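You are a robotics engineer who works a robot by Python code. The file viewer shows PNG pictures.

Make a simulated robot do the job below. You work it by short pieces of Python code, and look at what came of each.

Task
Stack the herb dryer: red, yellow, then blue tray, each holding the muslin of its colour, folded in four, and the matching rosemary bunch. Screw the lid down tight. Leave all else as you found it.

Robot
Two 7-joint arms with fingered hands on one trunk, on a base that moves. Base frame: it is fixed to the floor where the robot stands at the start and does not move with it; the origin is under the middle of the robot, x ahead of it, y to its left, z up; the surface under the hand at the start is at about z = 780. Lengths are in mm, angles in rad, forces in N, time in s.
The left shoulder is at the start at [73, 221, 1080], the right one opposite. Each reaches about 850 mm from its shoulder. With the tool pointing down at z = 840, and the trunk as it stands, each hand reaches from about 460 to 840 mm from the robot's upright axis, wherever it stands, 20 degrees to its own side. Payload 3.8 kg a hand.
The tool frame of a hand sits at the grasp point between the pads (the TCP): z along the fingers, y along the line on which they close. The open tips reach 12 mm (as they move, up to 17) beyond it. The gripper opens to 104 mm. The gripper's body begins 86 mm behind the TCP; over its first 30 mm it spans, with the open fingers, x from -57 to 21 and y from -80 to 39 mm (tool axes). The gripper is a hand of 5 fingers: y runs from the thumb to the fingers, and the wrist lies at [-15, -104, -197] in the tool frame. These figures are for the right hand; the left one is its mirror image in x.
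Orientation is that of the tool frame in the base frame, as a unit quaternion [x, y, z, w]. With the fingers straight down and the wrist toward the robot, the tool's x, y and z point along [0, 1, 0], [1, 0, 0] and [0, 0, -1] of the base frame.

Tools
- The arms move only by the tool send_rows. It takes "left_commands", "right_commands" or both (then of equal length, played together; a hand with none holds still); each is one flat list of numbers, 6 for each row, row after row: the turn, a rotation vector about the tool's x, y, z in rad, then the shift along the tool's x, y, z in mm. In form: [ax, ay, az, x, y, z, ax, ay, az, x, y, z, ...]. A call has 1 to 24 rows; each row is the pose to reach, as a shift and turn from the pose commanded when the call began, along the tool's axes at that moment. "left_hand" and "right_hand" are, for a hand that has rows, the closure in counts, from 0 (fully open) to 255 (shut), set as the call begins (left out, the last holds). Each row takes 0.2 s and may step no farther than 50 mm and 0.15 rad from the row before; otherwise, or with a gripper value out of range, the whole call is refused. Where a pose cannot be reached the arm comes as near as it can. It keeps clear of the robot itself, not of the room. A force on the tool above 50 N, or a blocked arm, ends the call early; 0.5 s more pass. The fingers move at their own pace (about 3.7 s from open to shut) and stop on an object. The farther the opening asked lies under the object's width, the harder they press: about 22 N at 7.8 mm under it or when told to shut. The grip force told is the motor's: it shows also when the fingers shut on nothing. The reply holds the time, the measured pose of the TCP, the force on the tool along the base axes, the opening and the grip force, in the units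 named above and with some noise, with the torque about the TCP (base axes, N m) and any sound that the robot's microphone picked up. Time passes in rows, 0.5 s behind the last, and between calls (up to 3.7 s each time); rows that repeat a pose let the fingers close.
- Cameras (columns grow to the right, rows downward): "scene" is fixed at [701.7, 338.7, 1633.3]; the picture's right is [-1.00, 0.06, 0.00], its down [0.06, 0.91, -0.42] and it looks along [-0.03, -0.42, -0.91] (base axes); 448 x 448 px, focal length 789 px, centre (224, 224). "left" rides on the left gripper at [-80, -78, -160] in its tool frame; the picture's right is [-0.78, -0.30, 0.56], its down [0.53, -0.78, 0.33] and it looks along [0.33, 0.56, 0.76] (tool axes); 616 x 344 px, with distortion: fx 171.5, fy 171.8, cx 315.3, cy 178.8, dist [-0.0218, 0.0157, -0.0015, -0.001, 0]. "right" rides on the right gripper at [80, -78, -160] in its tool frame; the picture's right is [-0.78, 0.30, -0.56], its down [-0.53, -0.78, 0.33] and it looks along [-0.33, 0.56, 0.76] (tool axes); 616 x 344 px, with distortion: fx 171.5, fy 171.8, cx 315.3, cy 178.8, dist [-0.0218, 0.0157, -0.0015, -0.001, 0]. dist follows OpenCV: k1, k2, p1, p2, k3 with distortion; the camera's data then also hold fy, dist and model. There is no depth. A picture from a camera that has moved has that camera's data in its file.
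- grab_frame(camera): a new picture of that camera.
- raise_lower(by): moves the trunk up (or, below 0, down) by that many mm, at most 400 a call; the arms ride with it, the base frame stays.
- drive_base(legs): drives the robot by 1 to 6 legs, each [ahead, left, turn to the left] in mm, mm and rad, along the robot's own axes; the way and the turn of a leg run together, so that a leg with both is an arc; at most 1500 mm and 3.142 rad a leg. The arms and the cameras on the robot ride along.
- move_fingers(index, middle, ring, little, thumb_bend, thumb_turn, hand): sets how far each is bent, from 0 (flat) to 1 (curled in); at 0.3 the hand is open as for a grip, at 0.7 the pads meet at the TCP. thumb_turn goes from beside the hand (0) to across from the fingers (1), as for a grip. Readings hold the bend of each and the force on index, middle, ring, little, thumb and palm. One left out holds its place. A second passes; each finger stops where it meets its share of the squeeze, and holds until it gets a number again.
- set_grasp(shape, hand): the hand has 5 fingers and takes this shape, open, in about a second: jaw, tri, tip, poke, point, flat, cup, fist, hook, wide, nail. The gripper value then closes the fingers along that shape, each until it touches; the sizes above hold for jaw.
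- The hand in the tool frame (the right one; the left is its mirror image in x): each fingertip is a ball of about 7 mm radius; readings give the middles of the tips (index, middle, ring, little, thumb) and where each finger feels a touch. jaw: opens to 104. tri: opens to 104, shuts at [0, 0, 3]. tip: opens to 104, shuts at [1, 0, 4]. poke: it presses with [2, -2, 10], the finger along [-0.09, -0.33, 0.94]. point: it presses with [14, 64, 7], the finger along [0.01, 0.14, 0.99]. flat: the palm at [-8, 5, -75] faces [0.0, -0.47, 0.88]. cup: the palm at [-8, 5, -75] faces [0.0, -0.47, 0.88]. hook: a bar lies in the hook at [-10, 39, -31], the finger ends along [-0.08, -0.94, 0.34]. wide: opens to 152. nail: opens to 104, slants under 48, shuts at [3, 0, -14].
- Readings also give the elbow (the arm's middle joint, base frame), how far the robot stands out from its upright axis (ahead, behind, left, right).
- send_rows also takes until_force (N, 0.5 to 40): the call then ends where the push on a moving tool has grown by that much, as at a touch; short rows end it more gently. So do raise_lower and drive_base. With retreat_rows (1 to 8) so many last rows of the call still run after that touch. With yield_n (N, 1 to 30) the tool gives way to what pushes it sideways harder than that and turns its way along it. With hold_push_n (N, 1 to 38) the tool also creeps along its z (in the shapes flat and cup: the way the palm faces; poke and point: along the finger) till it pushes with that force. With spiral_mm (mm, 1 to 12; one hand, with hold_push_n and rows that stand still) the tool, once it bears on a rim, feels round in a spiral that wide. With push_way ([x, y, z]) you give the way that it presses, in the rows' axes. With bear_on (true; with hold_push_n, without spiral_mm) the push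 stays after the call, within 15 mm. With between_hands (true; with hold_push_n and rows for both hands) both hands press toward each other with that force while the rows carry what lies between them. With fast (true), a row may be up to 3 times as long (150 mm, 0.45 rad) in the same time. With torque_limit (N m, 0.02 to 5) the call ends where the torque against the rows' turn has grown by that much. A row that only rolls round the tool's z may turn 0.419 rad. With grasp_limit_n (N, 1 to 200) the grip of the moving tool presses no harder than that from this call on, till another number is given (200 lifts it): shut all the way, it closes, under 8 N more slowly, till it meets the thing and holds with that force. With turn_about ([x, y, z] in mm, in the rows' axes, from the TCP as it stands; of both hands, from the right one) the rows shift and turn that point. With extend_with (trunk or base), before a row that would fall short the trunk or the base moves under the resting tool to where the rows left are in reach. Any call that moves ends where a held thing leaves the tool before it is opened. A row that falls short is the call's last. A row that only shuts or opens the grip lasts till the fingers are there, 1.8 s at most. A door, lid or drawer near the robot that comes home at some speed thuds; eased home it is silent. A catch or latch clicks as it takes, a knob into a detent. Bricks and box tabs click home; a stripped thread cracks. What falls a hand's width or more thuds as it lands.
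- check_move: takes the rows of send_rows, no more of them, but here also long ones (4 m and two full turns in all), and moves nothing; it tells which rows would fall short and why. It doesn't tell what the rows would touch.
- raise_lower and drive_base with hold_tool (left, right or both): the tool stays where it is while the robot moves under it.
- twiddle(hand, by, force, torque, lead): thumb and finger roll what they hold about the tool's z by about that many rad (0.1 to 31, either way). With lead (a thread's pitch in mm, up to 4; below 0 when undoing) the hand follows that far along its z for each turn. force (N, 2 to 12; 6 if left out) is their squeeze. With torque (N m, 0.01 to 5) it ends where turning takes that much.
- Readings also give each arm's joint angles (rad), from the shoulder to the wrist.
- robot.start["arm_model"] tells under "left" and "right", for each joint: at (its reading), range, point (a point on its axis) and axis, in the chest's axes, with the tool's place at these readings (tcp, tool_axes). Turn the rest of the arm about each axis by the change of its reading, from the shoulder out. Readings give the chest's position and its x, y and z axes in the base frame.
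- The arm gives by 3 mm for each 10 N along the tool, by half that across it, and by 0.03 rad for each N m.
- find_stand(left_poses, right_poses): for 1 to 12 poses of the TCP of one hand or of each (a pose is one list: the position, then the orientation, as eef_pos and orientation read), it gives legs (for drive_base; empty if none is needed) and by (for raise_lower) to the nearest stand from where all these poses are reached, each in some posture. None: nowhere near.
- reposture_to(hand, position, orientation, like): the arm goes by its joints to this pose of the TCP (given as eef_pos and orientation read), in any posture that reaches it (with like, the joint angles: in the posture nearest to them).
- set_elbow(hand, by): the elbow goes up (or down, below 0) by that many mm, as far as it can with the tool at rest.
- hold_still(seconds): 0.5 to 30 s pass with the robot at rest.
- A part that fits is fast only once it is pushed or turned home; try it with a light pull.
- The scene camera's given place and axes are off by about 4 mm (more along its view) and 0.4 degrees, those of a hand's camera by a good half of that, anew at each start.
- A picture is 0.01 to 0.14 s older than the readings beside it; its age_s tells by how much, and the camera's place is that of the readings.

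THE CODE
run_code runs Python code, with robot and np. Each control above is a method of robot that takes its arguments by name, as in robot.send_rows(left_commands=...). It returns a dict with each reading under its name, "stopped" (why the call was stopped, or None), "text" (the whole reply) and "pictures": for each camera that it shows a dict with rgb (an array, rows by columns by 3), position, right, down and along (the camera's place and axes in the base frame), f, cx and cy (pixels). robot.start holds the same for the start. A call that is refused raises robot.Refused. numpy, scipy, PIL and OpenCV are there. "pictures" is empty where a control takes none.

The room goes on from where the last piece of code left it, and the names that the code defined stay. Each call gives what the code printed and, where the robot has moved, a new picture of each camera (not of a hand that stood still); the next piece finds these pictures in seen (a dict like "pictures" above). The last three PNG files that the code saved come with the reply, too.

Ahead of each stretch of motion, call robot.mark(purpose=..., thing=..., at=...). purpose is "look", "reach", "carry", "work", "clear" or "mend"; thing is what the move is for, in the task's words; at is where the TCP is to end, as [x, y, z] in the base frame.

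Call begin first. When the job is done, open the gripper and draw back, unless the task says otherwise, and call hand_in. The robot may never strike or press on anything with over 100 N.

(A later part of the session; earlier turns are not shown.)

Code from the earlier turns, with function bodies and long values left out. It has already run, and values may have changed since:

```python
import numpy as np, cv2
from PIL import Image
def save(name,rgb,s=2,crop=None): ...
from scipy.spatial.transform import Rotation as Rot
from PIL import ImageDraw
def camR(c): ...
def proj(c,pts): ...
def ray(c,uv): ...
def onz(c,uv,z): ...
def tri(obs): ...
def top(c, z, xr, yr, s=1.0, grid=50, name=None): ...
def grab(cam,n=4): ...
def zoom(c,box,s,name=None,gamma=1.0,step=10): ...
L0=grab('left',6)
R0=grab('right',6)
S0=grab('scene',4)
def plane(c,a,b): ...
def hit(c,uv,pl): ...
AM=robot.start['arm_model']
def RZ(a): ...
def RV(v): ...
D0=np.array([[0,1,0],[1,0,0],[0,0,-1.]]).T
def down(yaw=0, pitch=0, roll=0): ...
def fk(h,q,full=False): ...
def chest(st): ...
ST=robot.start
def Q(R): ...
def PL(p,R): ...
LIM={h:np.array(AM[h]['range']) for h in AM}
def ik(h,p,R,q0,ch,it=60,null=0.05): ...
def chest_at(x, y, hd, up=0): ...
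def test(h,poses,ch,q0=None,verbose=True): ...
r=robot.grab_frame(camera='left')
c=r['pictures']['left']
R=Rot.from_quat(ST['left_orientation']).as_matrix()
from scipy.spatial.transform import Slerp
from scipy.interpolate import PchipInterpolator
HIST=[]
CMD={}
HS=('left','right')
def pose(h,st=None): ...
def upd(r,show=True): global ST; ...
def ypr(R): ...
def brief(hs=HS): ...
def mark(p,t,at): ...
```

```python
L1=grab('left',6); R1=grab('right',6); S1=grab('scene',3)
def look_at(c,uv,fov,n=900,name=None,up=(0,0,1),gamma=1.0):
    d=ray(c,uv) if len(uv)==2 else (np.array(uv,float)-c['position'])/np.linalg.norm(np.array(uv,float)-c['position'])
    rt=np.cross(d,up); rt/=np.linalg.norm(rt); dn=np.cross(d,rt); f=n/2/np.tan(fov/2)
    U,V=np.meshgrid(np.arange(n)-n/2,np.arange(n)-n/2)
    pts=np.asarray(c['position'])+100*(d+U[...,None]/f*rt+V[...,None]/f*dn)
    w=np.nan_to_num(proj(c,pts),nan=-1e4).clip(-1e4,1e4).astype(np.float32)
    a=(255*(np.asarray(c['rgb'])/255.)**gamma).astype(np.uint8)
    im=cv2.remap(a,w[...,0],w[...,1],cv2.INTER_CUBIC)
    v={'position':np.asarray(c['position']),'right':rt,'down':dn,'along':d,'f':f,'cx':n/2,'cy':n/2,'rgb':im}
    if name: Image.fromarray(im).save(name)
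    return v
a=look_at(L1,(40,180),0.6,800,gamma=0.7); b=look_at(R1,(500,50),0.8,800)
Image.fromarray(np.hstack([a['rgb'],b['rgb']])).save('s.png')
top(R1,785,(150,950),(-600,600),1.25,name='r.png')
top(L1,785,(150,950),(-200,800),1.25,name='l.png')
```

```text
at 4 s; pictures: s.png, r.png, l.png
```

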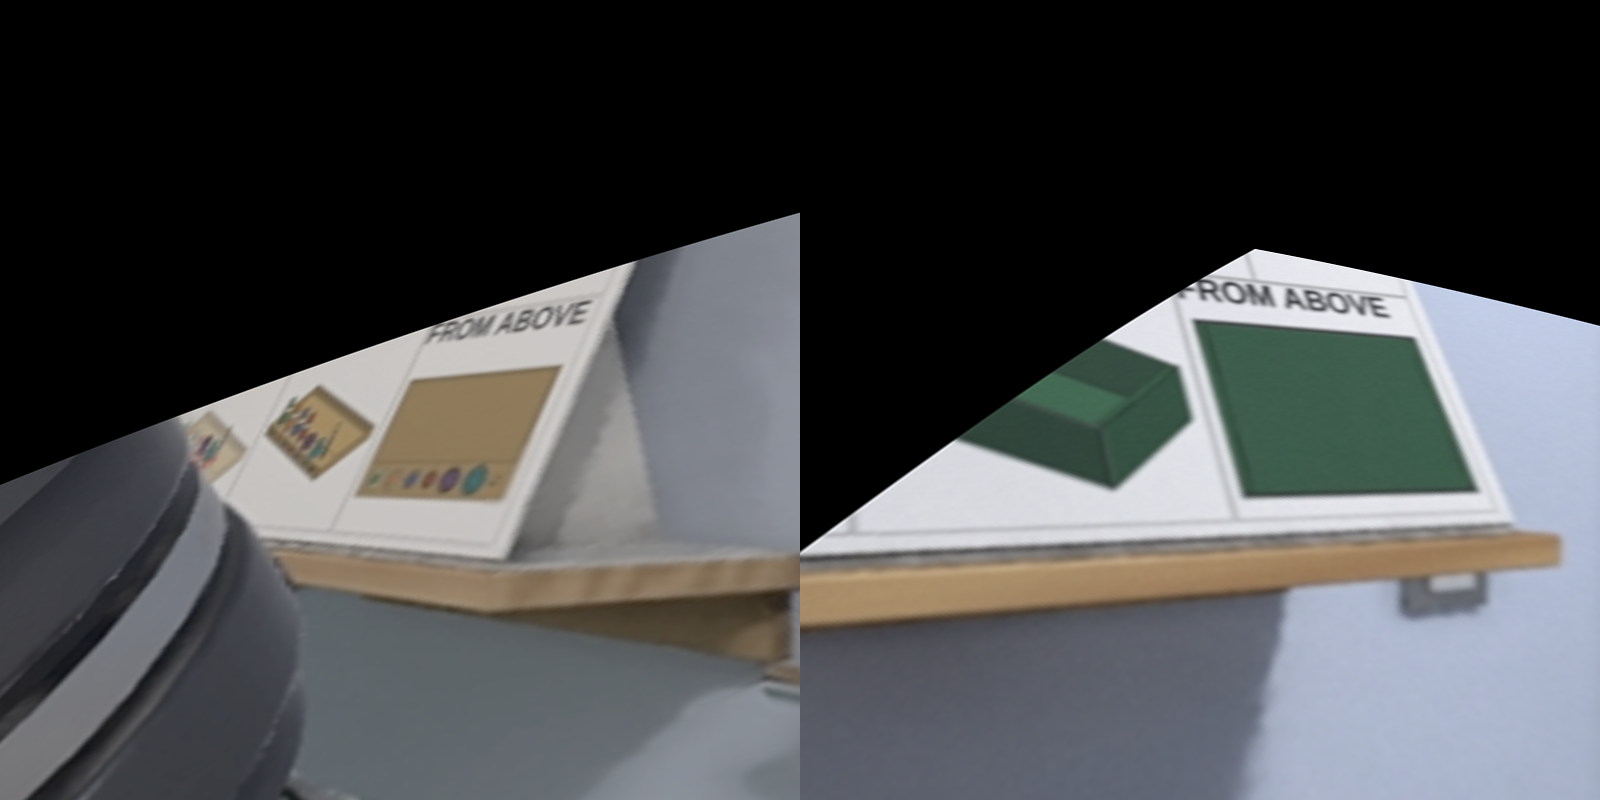

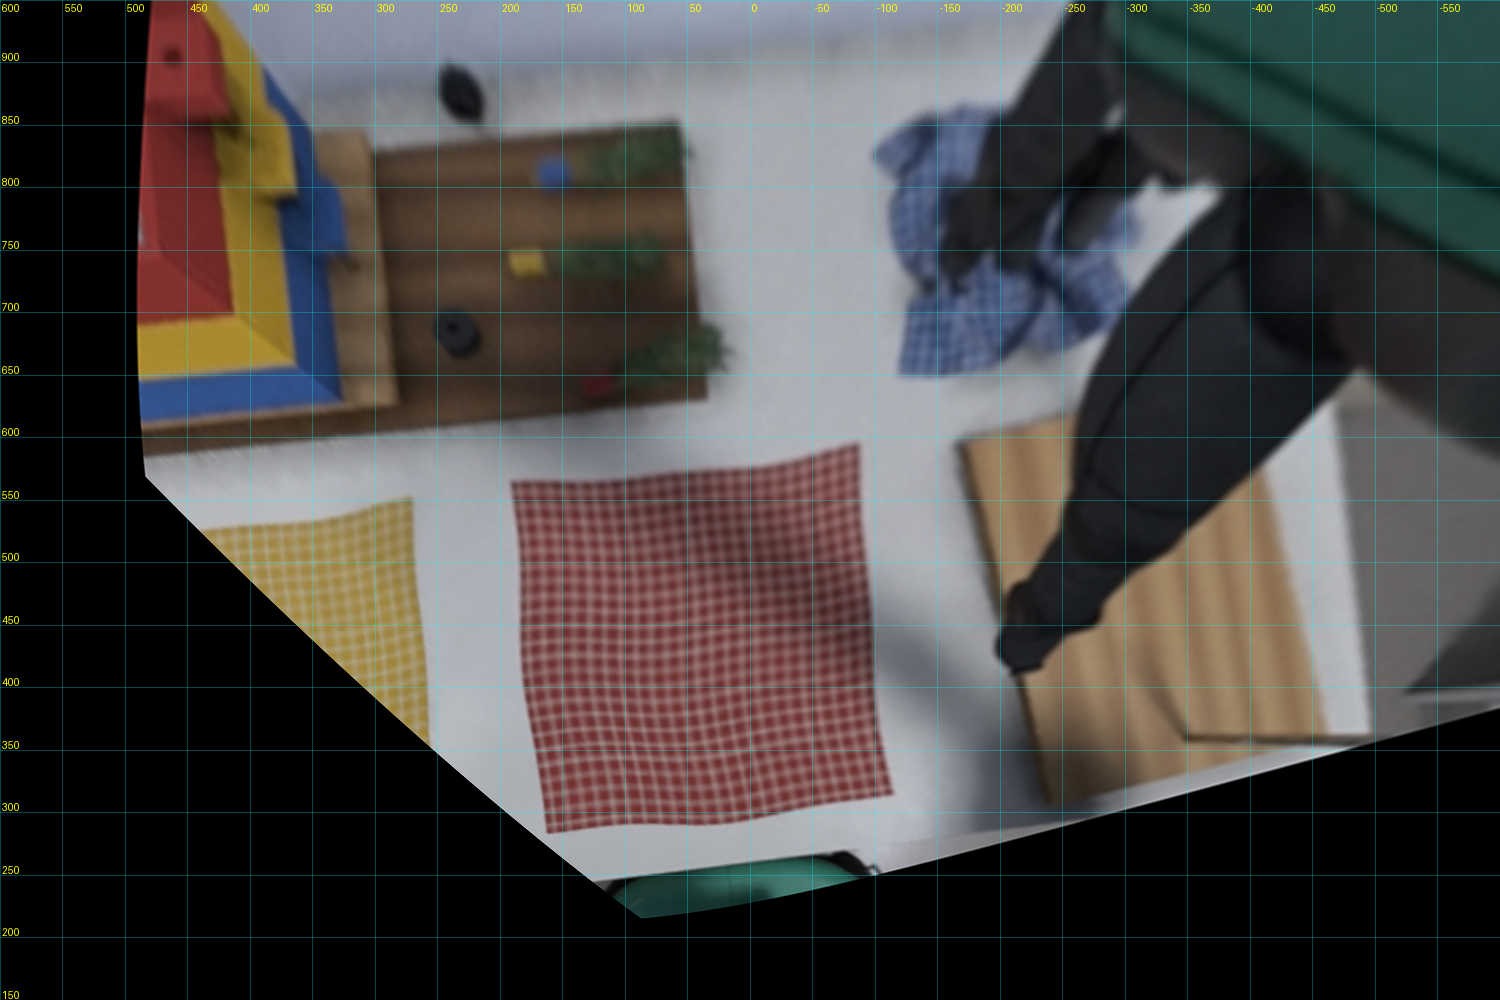

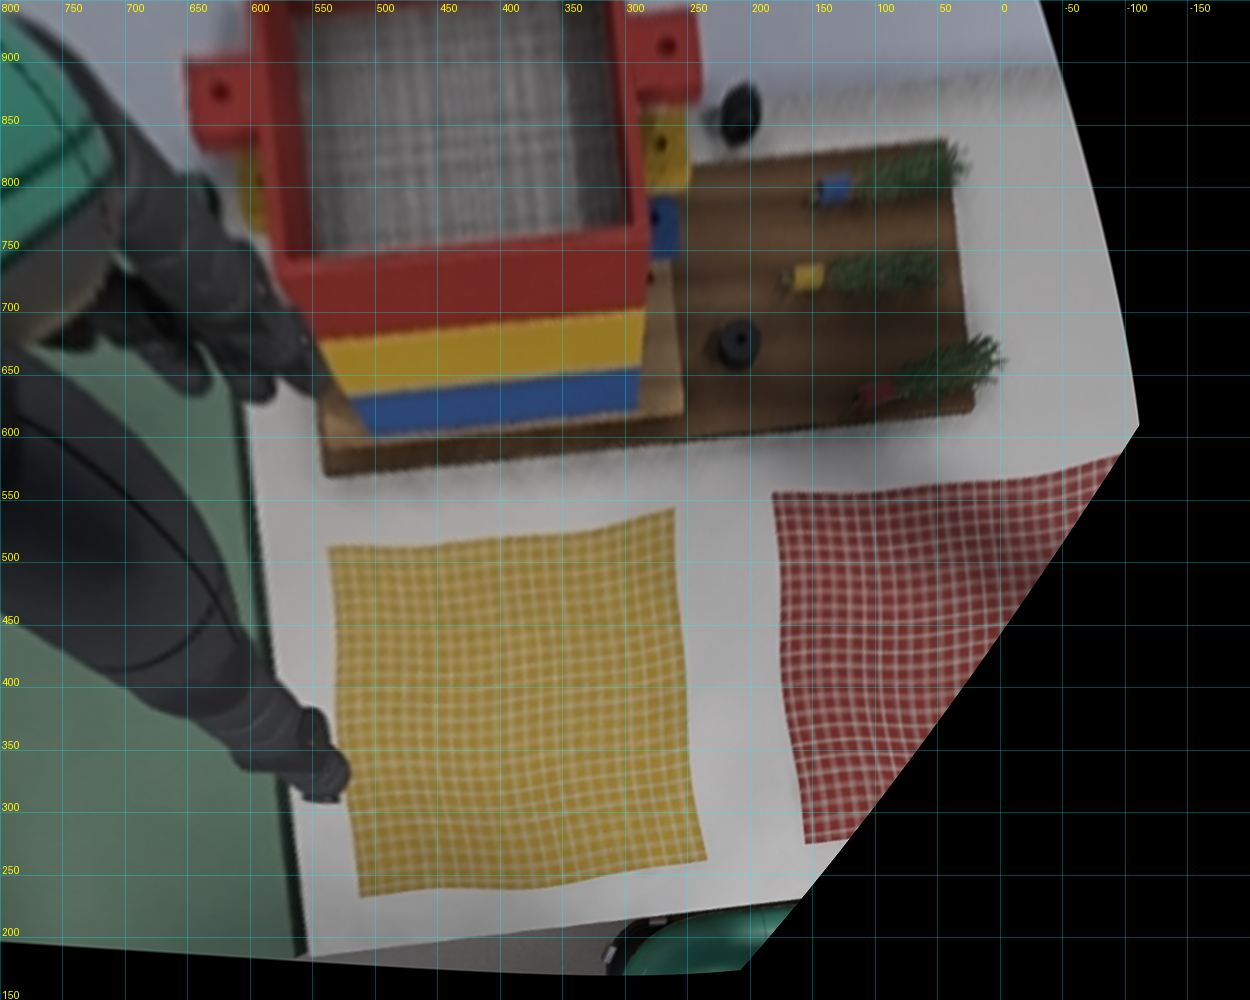

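```python
zoom(L1,(90,70,330,230),6,'l.png',0.7)
zoom(L1,(270,50,420,200),8,'s.png',0.7)
zoom(R1,(250,190,400,344),7,'r.png',0.7)
```

```text
at 4 s; pictures: l.png, s.png, r.png
```

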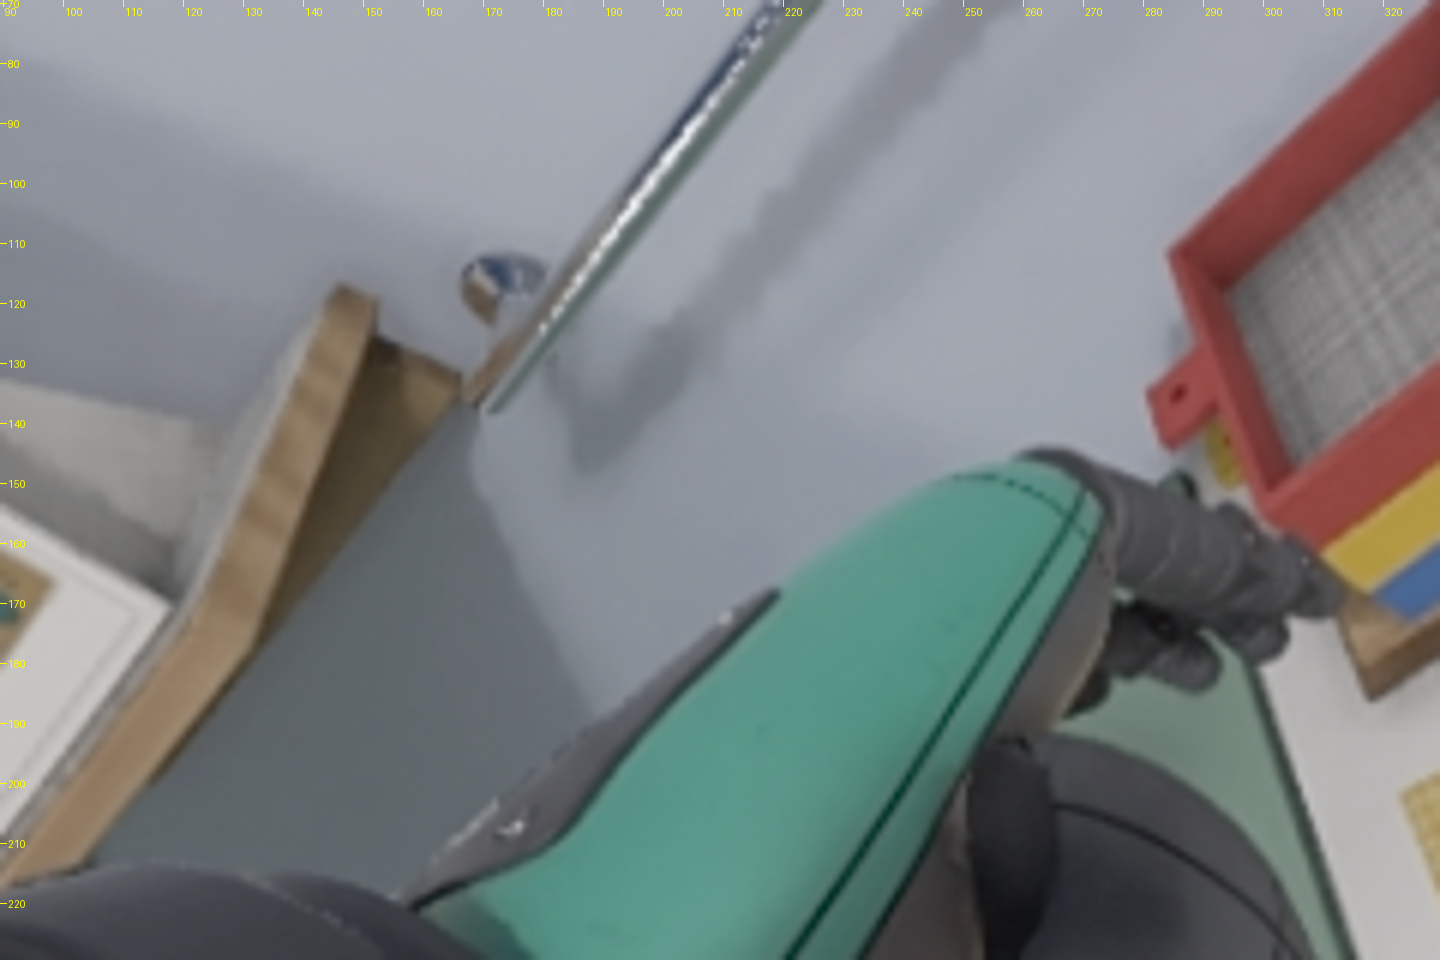

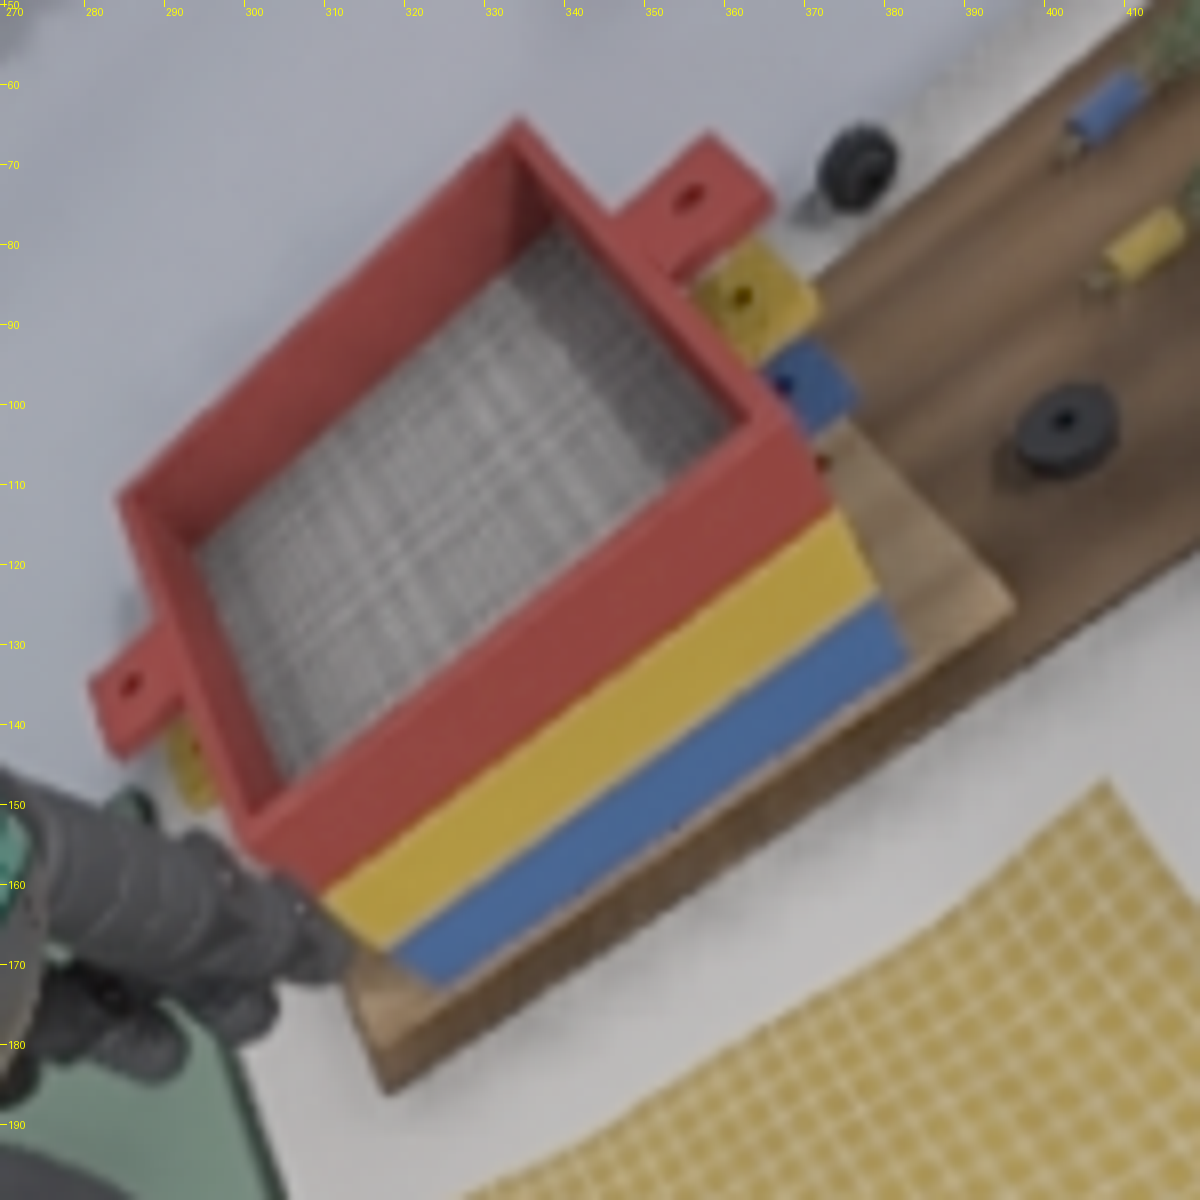

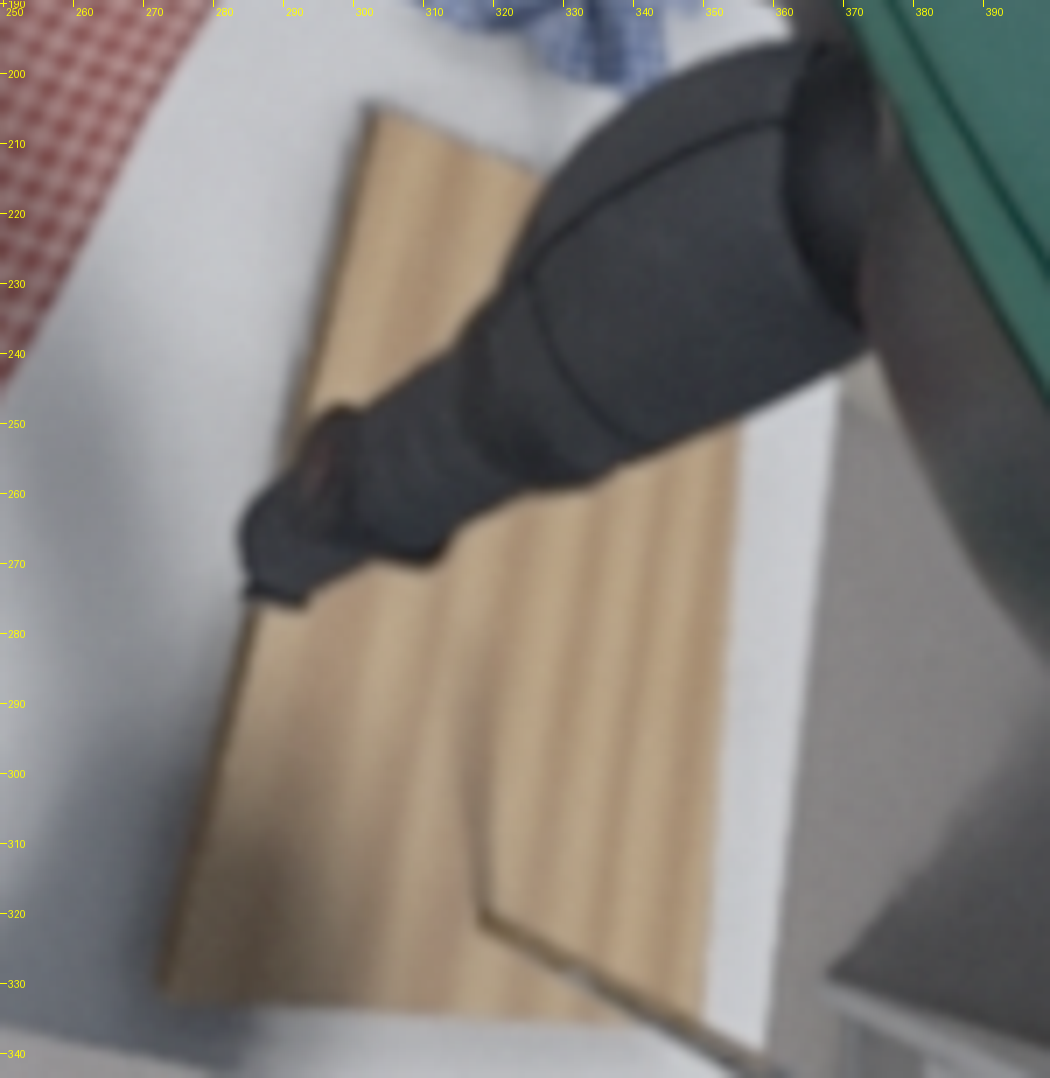

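```python
pts={'railend':[(L0,(66,201)),(L1,(169,137.5))],
'railmount':[(L0,(82,170)),(L1,(173,117))],
'lshelf_backtop':[(L0,(23,173.5)),(L1,(146.5,117))],
'tray_farR':[(L0,(291.5,89)),(L1,(334.3,63.7))],
'tray_farL':[(L0,(235.5,150.5)),(L1,(284,111.3))],
'tray_nearR':[(L0,(331.5,144.5)),(L1,(367.3,101))],
'holeR':[(L0,(315.3,103.4)),(L1,(355.7,73.9))],
'lidcorner':[(L0,(377.7,163.8)),(L1,(396.3,124.7))],
'nut1':[(L0,(383,132)),(L1,(402.5,102)),(R0,(79.5,29.5))],
'nut2':[(L0,(349.7,91.5)),(L1,(376.7,70.3)),(R0,(179,13))],
'basecorner':[(R0,(280.5,207)),(S0,(295.5,131.5)),(R1,(304,206))],
}
for k,v in pts.items(): print(k,*tri(v))
for uv in [(168,145),(186,189)]:
    d=ray(L1,uv); p=L1['position']; n=np.array([0.995,0.1,0]); t=(n@np.array([893,0,0])-n@p)/(n@d); print('wallcorner',(p+t*d).round())
for z in (800,805): print('rods',onz(S0,(286.3,58),z).round(1),onz(R1,(318.7,320.3),z).round(1),'corners',onz(R1,(273.5,333),z).round(1),onz(R1,(350,336),z).round(1),onz(S0,(295.5,131.5),z).round(1))
for z in (925,930,935): print(z,[onz(L1,uv,z).round(1) for uv in [(334.3,63.7),(284,111.3),(300.5,155),(367.3,101),(355.7,73.9),(285.8,135)]])
```

```text
railend [ 747.5  789.2 1121.1] [1. 1.]
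railmount [ 824.5  781.5 1126.8] [2.1 2.1]
lshelf_backtop [ 808.3  810.4 1176.3] [0.7 0.7]
tray_farR [797.5 313.7 937.9] [0.1 0.1]
tray_farL [772.9 506.3 939.9] [0.4 0.4]
tray_nearR [602.7 294.9 938.4] [0.9 0.9]
holeR [697.8 284.8 941.5] [0.1 0.1]
lidcorner [601.3 257.7 814.2] [0.1 0.1]
nut1 [657.3 214.9 815.8] [1.9 3.  4.8]
nut2 [835.2 212.2 807.5] [3.4 2.6 6. ]
basecorner [ 582.7 -164.3  806.6] [0.3 1.2 1.2]
wallcorner [ 804.  884. 1098.]
wallcorner [ 784. 1088.  951.]
rods [ 582.1 -277.8  800. ] [ 360.7 -336.9  800. ] corners [ 306.7 -235.9  800. ] [ 361.9 -447.1  800. ] [ 581.5 -167.   800. ]
rods [ 582.8 -274.1  805. ] [ 360.7 -333.1  805. ] corners [ 307.3 -233.2  805. ] [ 361.9 -442.   805. ] [ 582.2 -163.9  805. ]
925 [array([819.8, 313.4, 925. ]), array([798. , 516.2, 925. ]), array([594.3, 494.2, 925. ]), array([617.9, 294. , 925. ]), array([720.8, 282.8, 925. ]), array([695.6, 527.3, 925. ])]
930 [array([811.2, 313.5, 930. ]), array([789.8, 512.9, 930. ]), array([589.5, 491.2, 930. ]), array([612.7, 294.5, 930. ]), array([713.9, 283.4, 930. ]), array([689.1, 523.9, 930. ])]
935 [array([802.6, 313.6, 935. ]), array([781.6, 509.7, 935. ]), array([584.7, 488.3, 935. ]), array([607.5, 294.9, 935. ]), array([707., 284., 935.]), array([682.6, 520.4, 935. ])]
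at 4 s; pictures: none, as the robot has not moved
```

```python
def curve(start,wps,u,knots):
    ps=np.array([start[0]]+[np.asarray(w[0],float) for w in wps])
    Rs=[start[1]]+[w[1] for w in wps]
    P=PchipInterpolator(knots,ps)(u) if len(ps)>2 else ps[0]+np.outer((u-knots[0])/(knots[-1]-knots[0]),ps[1]-ps[0])
    RR=Slerp(knots,Rot.from_matrix(np.array(Rs)))(np.clip(u,knots[0],knots[-1])).as_matrix()
    return P,RR
def plan(W,step=42,rstep=0.125,ease=True,starts=None,nmin=1):
    # W: {hand:[(p,R),...]} equal counts. returns {hand:[(p,R) per row]}
    hs=list(W); st={h:(starts or {}).get(h) or cur(h) for h in hs}; m=len(W[hs[0]])
    seg=[]
    for i in range(m):
        d=1e-3
        for h in hs:
            a=st[h] if i==0 else W[h][i-1]; b=W[h][i]
            d=max(d,np.linalg.norm(np.asarray(b[0],float)-a[0])/step,np.linalg.norm(Rot.from_matrix(a[1].T@b[1]).as_rotvec())/rstep)
        seg.append(d)
    knots=np.r_[0,np.cumsum(seg)]
    uu=np.linspace(0,knots[-1],400); C={h:curve(st[h],W[h],uu,knots) for h in hs}
    ds=np.max([np.maximum(np.linalg.norm(np.diff(C[h][0],axis=0),axis=1)/step,Rot.from_matrix(np.einsum('nji,njk->nik',C[h][1][:-1],C[h][1][1:])).magnitude()/rstep) for h in hs],0)+1e-9
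    s=np.r_[0,np.cumsum(ds)]; L=s[-1]
    n=max(nmin,int(np.ceil(L+(1.0 if ease and L>1 else 0))))
    w=np.ones(n)
    if ease and n>=3: w[0]=0.55; w[-1]=0.45
    t=np.cumsum(w)/w.sum()*L; u=np.interp(t,s,uu)
    out={}
    for h in hs:
        P,RR=curve(st[h],W[h],u,knots); out[h]=list(zip(P,RR))
    return out
def cur(h):
    p,R=pose(h)
    if h in CMD and np.linalg.norm(CMD[h][0]-p)<12: return CMD[h]
    return p,R
def rel(h,seq):
    p0,R0=cur(h); o=[]
    for p,R in seq: o+=list(Rot.from_matrix(R0.T@R).as_rotvec())+list(R0.T@(np.asarray(p,float)-p0))
    return [float(x) for x in o]
def send(S,show=True,**kw):
    n=len(next(iter(S.values()))); i=0
    while i<n:
        k=min(24,n-i); a={h+'_commands':rel(h,S[h][i:i+k]) for h in S}
        r=robot.send_rows(**a,**kw); upd(r,False)
        for h in S:
            if r['stopped'] or 'hold_push_n' in kw or 'yield_n' in kw: CMD.pop(h,None)
            else: CMD[h]=(np.array(S[h][i+k-1][0],float),S[h][i+k-1][1])
        i+=k
        if r['stopped']: break
    if show: brief(tuple(S))
    return r
def chk(S):
    n=len(next(iter(S.values()))); idx=np.unique(np.linspace(0,n-1,min(n,24)).round().astype(int))
    r=robot.check_move(**{h+'_commands':rel(h,[S[h][i] for i in idx]) for h in S}); print('check:',r['text'].split('\n')[0] if 'every row' in r['text'] else r['text']); return 'every row' in r['text']
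def go(W,step=42,rstep=0.125,ease=True,nmin=1,check=True,**kw):
    S=plan(W,step,rstep,ease,nmin=nmin)
    if check and not chk(S): print('NOT SENT'); return None
    return send(S,**kw)
def cnt(w): return int(round(255*(1-w/104)))
H=0.11
ex=np.array([np.cos(H),np.sin(H),0]); ey=np.array([-np.sin(H),np.cos(H),0]); ez=np.array([0,0,1.])
cNL=np.array([279,160,0.]); cNR=np.array([310,-116,0.])
pL=cNL+24*ex-20*ey+ez*835; pR=cNR+24*ex+20*ey+ez*835
RLf=down(H-0.2); RRf=down(H+0.2)
mark('reach','red muslin',pR)
go({'left':[(pL,RLf)],'right':[(pR,RRf)]},step=32,left_hand=cnt(28),right_hand=cnt(28))
print(ST['left_fingertips'],ST['right_fingertips'],pL,pR)
```

```text
check: every row is in reach
t 6.6 stopped: None base [-98.2, 20.1, 0.107]
  l [304.1 142.8 834.9] [-0.086 -0.002  0.004] F [0.0, -0.2, -0.3] T [0.02, -0.01, 0.02] w 28.6 g 0.0 [0.0, 0.1, 0.0, 0.1, 0.1, 0.1] el [-12.0, 404.0, 953.9]
  r [329.9 -93.7 835.4] [ 0.309  0.003 -0.   ] F [-0.4, 0.2, 0.0] T [-0.02, -0.05, -0.02] w 28.5 g 0.0 [0.0, 0.0, 0.1, 0.0, 0.0, 0.0] el [59.0, -418.1, 1025.1]
  >> left joints allow a turn about the tool's z of: [4.014, -1.222]
  >> right joints allow a turn about the tool's z of: [1.047, -3.84]
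[[-5.3, 21.6, 4.5], [11.0, 20.9, 4.6], [27.7, 21.6, -0.5], [43.5, 23.9, -12.9], [0.0, -21.6, 3.2]] [[6.4, 20.9, 4.2], [-11.6, 21.1, 4.5], [-26.9, 22.1, 0.1], [-42.4, 23.8, -12.3], [0.3, -21.7, 2.5]] [305.05051237 142.75555726 835.        ] [331.65938033 -93.48619882 835.        ]
at 7 s; pictures: scene, right, left
```

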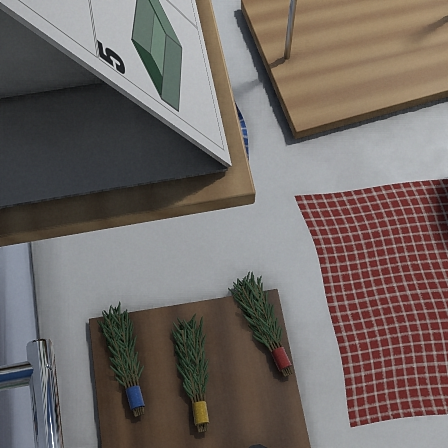

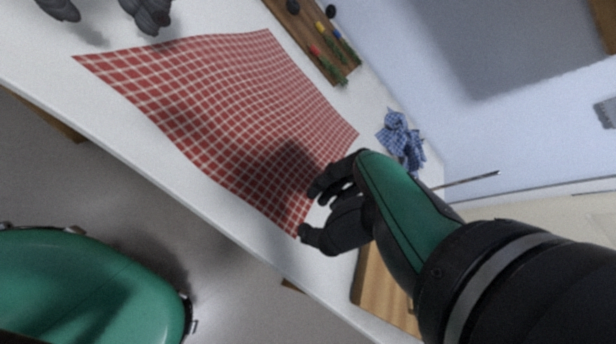

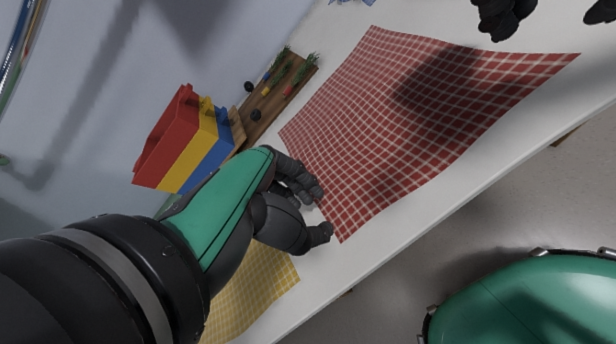

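```python
L2=grab('left',4); R2=grab('right',4)
def dots(im,pts,xr,yr,s,col=(0,255,0)):
    d=ImageDraw.Draw(im)
    for p in pts:
        q=((yr[1]-p[1])*s,(xr[1]-p[0])*s); d.ellipse([q[0]-7*s,q[1]-7*s,q[0]+7*s,q[1]+7*s],outline=col)
    return im
def tips(h,st=None):
    st=st or ST; p,R=pose(h,st); return p+np.array(st[h+'_fingertips'])@R.T
ims=[]
for c in (L2,R2):
    im=top(c,788,(230,400),(-160,220),3.5,grid=20); dots(im,list(tips('left'))+list(tips('right')),(230,400),(-160,220),3.5); ims.append(np.array(im))
Image.fromarray(np.vstack(ims)).save('s.png')
zoom(R2,(400,140,520,220),10,'r.png',0.9)
print(tri([(L2,(341,243)),(R2,(72.5,56))]),tri([(L2,(581,53.5)),(R2,(296,239))]))
for c,h in ((L2,'left'),(R2,'right')):
    p,R=CMD[h]; print(R.T@(c['position']-p),(camR(c)@R).round(3))
```

```text
(array([275.6, 151. , 795.3]), array([4.3, 4.3])) (array([ 303.6, -112.2,  797.1]), array([4.2, 4.2]))
[ -82.89325154  -79.02000223 -160.1       ] [[-0.775 -0.293  0.56 ]
 [ 0.533 -0.78   0.329]
 [ 0.341  0.553  0.76 ]]
[  80.85955452  -81.68616265 -160.5       ] [[-0.776  0.293 -0.559]
 [-0.535 -0.776  0.336]
 [-0.335  0.559  0.758]]
at 7 s; pictures: s.png, r.png
```

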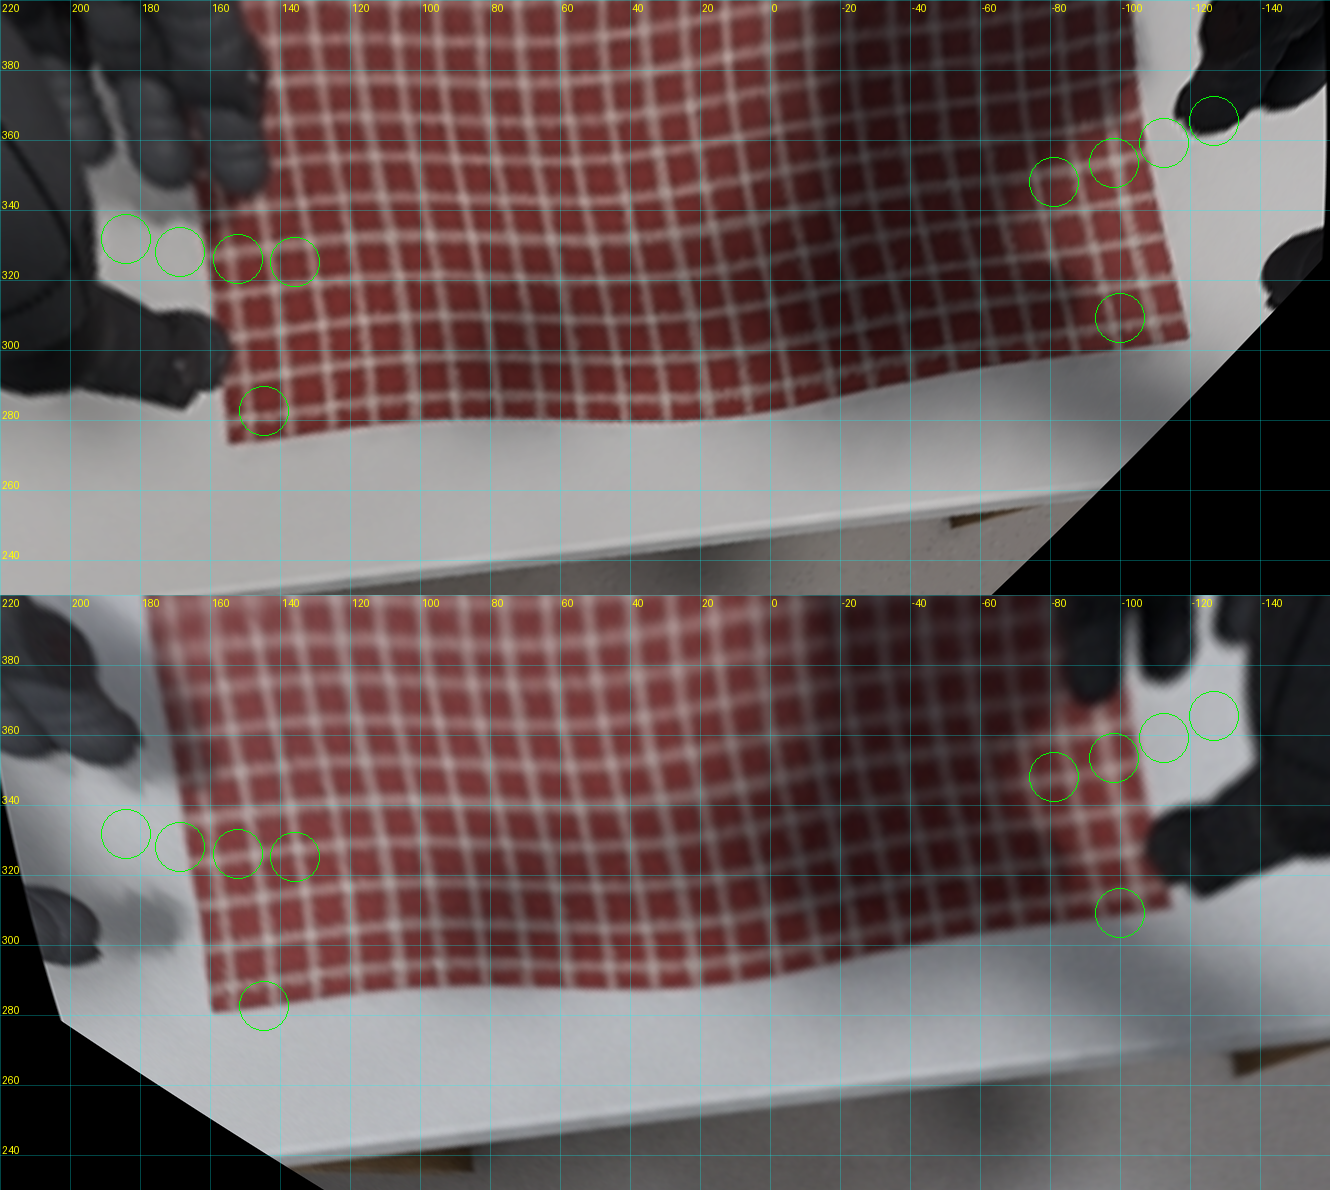

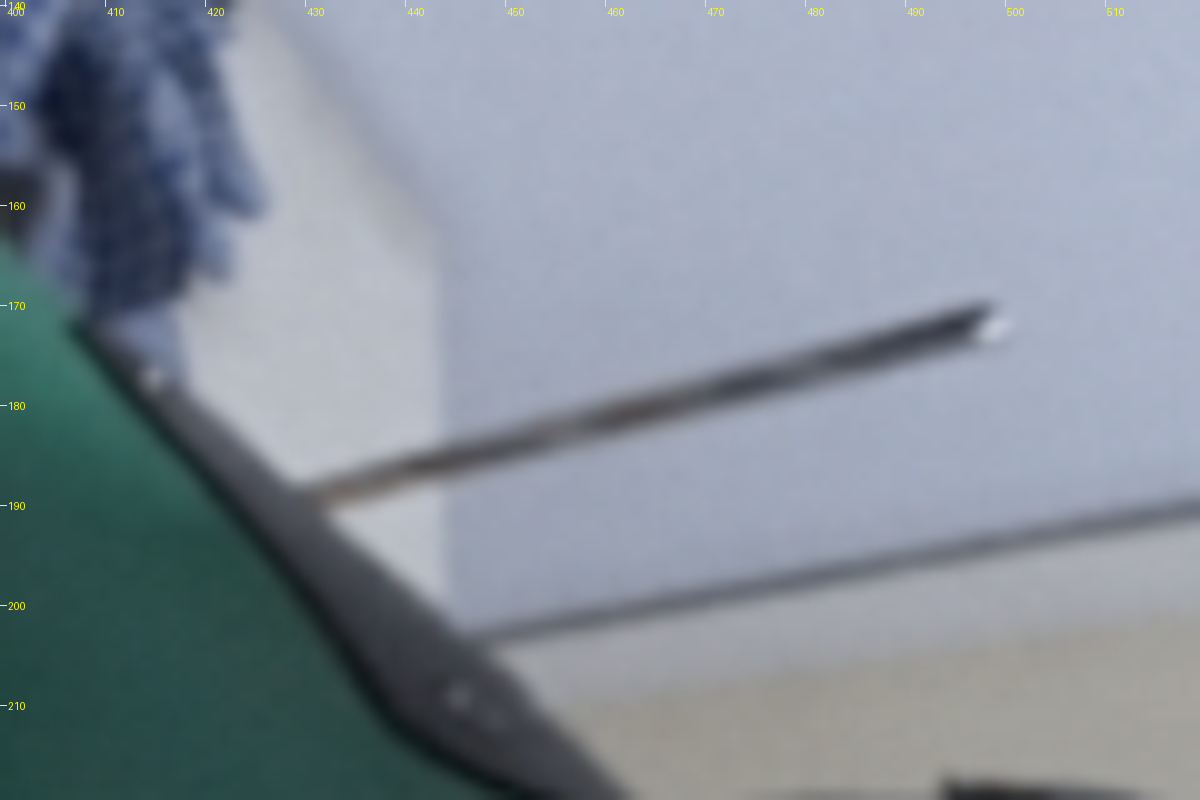

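```python
pL=pL-1*ex-3*ey; pR=pR+6*ex+1*ey
pL[2]=pR[2]=812
mark('reach','red muslin',[pR[0],pR[1],800])
go({'left':[(pL,RLf)],'right':[(pR,RRf)]},step=14,check=False)
def still(n,hs=HS): return {h:[cur(h)]*n for h in hs}
send(still(8),hold_push_n=4)
print(ST['left_fingertips'],ST['right_fingertips'])
```

```text
t 7.6 stopped: None base [-98.2, 20.1, 0.107]
  l [304.  139.6 811.7] [-0.086 -0.003  0.003] F [0.2, 0.2, -0.2] T [-0.03, 0.01, -0.03] w 28.6 g 0.1 [0.0, 0.0, 0.1, 0.1, 0.0, 0.1] el [-19.0, 400.9, 949.9]
  r [336.  -91.6 812.8] [ 0.309  0.003 -0.   ] F [-0.3, 0.3, 0.1] T [-0.04, -0.03, -0.02] w 28.5 g 0.1 [0.1, 0.1, 0.0, 0.1, 0.1, 0.0] el [58.0, -411.9, 1016.0]
  >> left joints allow a turn about the tool's z of: [4.014, -1.396]
  >> right joints allow a turn about the tool's z of: [1.571, -3.84]
t 9.6 stopped: None base [-98.2, 20.1, 0.107]
  l [303.8 139.8 798.6] [-0.086 -0.002  0.004] F [0.2, 0.3, -0.4] T [-0.05, 0.01, -0.02] w 28.6 g 0.2 [0.1, 0.1, 0.1, 0.0, 0.0, 0.0] el [-23.1, 400.1, 949.0]
  r [336.3 -91.9 799.6] [ 0.309  0.003 -0.   ] F [-0.1, 0.0, 0.3] T [0.01, 0.01, 0.01] w 28.5 g 0.1 [0.0, 0.0, 0.0, 0.0, 0.0, 0.0] el [55.1, -410.0, 1012.1]
  >> left joints allow a turn about the tool's z of: [4.014, -1.396]
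  >> right joints allow a turn about the tool's z of: [1.222, -3.84]
[[-5.3, 21.6, 4.5], [11.0, 20.9, 4.6], [27.7, 21.6, -0.5], [43.5, 23.9, -12.9], [0.0, -21.6, 3.2]] [[6.4, 20.9, 4.2], [-11.6, 21.1, 4.5], [-26.9, 22.1, 0.1], [-42.4, 23.8, -12.3], [0.3, -21.7, 2.5]]
at 10 s; pictures: scene, right, left
```

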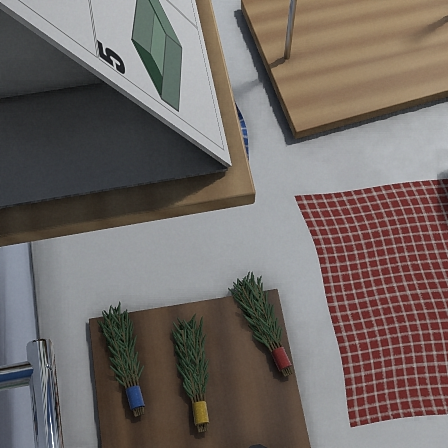

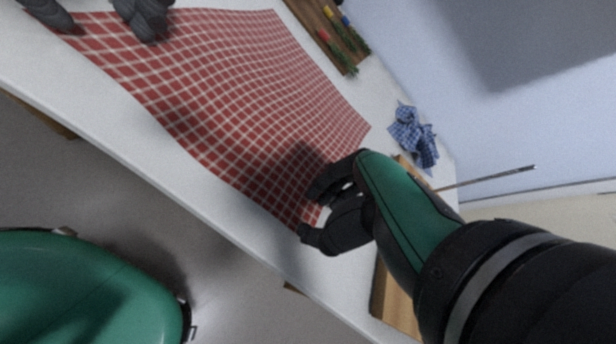

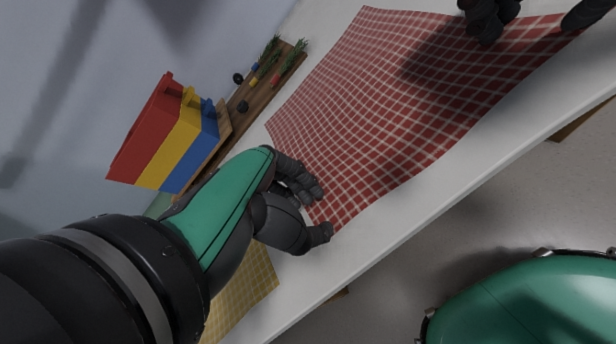

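```python
send(still(7),hold_push_n=4)
print(ST['left_fingertips'],ST['right_fingertips'])
```

```text
t 11.5 stopped: None base [-98.2, 20.1, 0.107]
  l [303.2 139.4 790.4] [-0.089  0.001  0.001] F [-0.6, 0.5, 4.4] T [0.01, 0.07, 0.01] w 29.5 g 0.2 [0.0, 0.0, 0.0, 0.0, 1.2, 0.0] el [-25.1, 400.0, 948.0]
  r [336.3 -91.6 795.4] [0.307 0.007 0.   ] F [-0.8, -0.5, 6.0] T [-0.03, -0.01, -0.02] w 29.0 g 0.1 [0.0, 0.0, 0.0, 0.0, 0.0, 0.1] el [53.8, -409.1, 1010.1]
  >> left joints allow a turn about the tool's z of: [4.014, -1.396]
  >> right joints allow a turn about the tool's z of: [1.745, -3.84]
[[-5.3, 21.6, 4.5], [11.0, 20.9, 4.6], [27.7, 21.6, -0.5], [43.5, 23.9, -12.9], [0.0, -21.6, 3.2]] [[6.4, 20.9, 4.2], [-11.6, 21.1, 4.5], [-26.9, 22.1, 0.1], [-42.4, 23.8, -12.3], [0.3, -21.7, 2.5]]
at 12 s; pictures: scene, right, left
```

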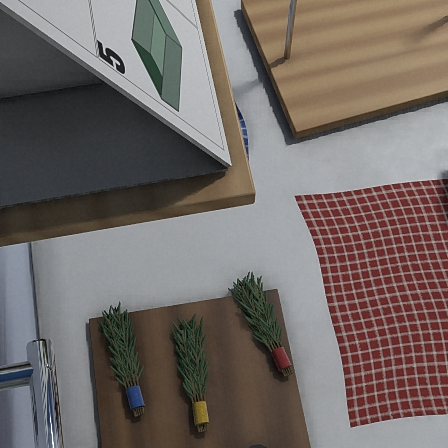

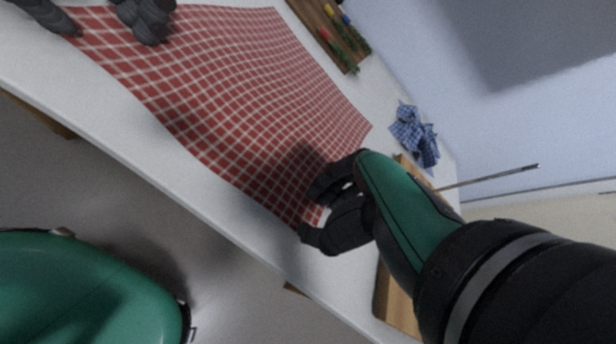

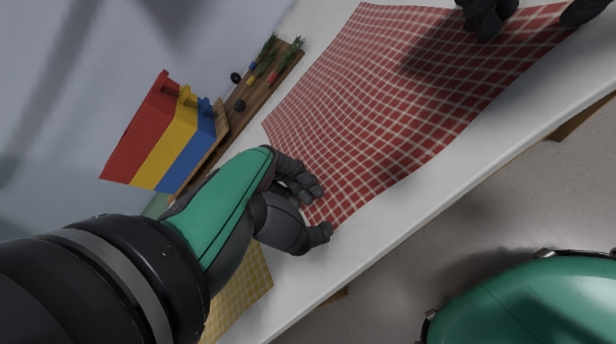

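```python
send(still(6),hold_push_n=4,left_hand=255,right_hand=255)
print(ST['left_fingertips'],ST['right_fingertips'])
Sa=grab('scene',1); La=grab('left',2); Ra=grab('right',2)
mark('work','red muslin',[345,-90,840])
go({h:[(cur(h)[0]+12*ex+45*ez,cur(h)[1])] for h in HS},step=18,check=False)
L3=grab('left',3); R3=grab('right',3)
def pair(a,b,name):
    Image.fromarray(np.hstack([np.array(a),np.array(b)])).save(name)
def handviews(name='h.png',L=None,R=None,s=5):
    L=L or grab('left',3); R=R or grab('right',3)
    pair(zoom(L,(250,140,410,300),s,None,0.6,20),zoom(R,(220,140,380,300),s,None,0.6,20),name)
handviews('a.png',La,Ra); handviews('h.png',L3,R3)
```

```text
t 14.6 stopped: None base [-98.2, 20.1, 0.107]
  l [302.7 139.5 790.1] [-0.089  0.004  0.002] F [-0.3, 0.5, 4.6] T [0.0, 0.01, -0.01] w 0.0 g 22.0 [0.0, 0.0, 0.0, 0.1, 0.0, 0.0] el [-25.7, 399.9, 947.9]
  r [336.2 -91.4 796.8] [ 0.308  0.006 -0.001] F [-1.2, 0.1, 4.6] T [0.06, -0.12, 0.01] w 0.0 g 22.0 [0.0, 0.0, 0.0, 0.1, 0.0, 0.0] el [55.1, -409.1, 1011.1]
  >> left joints allow a turn about the tool's z of: [4.014, -1.396]
  >> right joints allow a turn about the tool's z of: [1.745, -3.84]
[[-6.1, 2.2, 3.9], [9.7, 0.9, 2.3], [27.7, 0.3, 1.2], [42.4, 2.3, -12.0], [1.1, -1.6, 3.1]] [[7.0, 3.8, 3.5], [-11.4, 4.3, 4.3], [-28.3, -0.5, 0.8], [-42.6, 2.0, -12.2], [-1.4, -2.8, 4.1]]
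t 15.9 stopped: None base [-98.2, 20.1, 0.107]
  l [316.  141.5 833.4] [-0.091  0.003  0.003] F [0.1, 0.0, -0.1] T [-0.01, 0.01, -0.02] w 0.0 g 3.1 [0.0, 0.0, 0.0, 0.1, 0.1, 0.0] el [-7.1, 398.0, 951.8]
  r [347.9 -90.5 840.2] [ 0.308  0.003 -0.   ] F [-0.1, 0.5, -0.3] T [-0.04, -0.02, -0.01] w 0.0 g 21.9 [0.1, 0.0, 0.1, 0.0, 0.0, 0.0] el [67.9, -409.1, 1018.9]
  >> left joints allow a turn about the tool's z of: [4.014, -1.222]
  >> right joints allow a turn about the tool's z of: [1.047, -3.84]
at 16 s; pictures: scene, right, left, a.png, h.png
```

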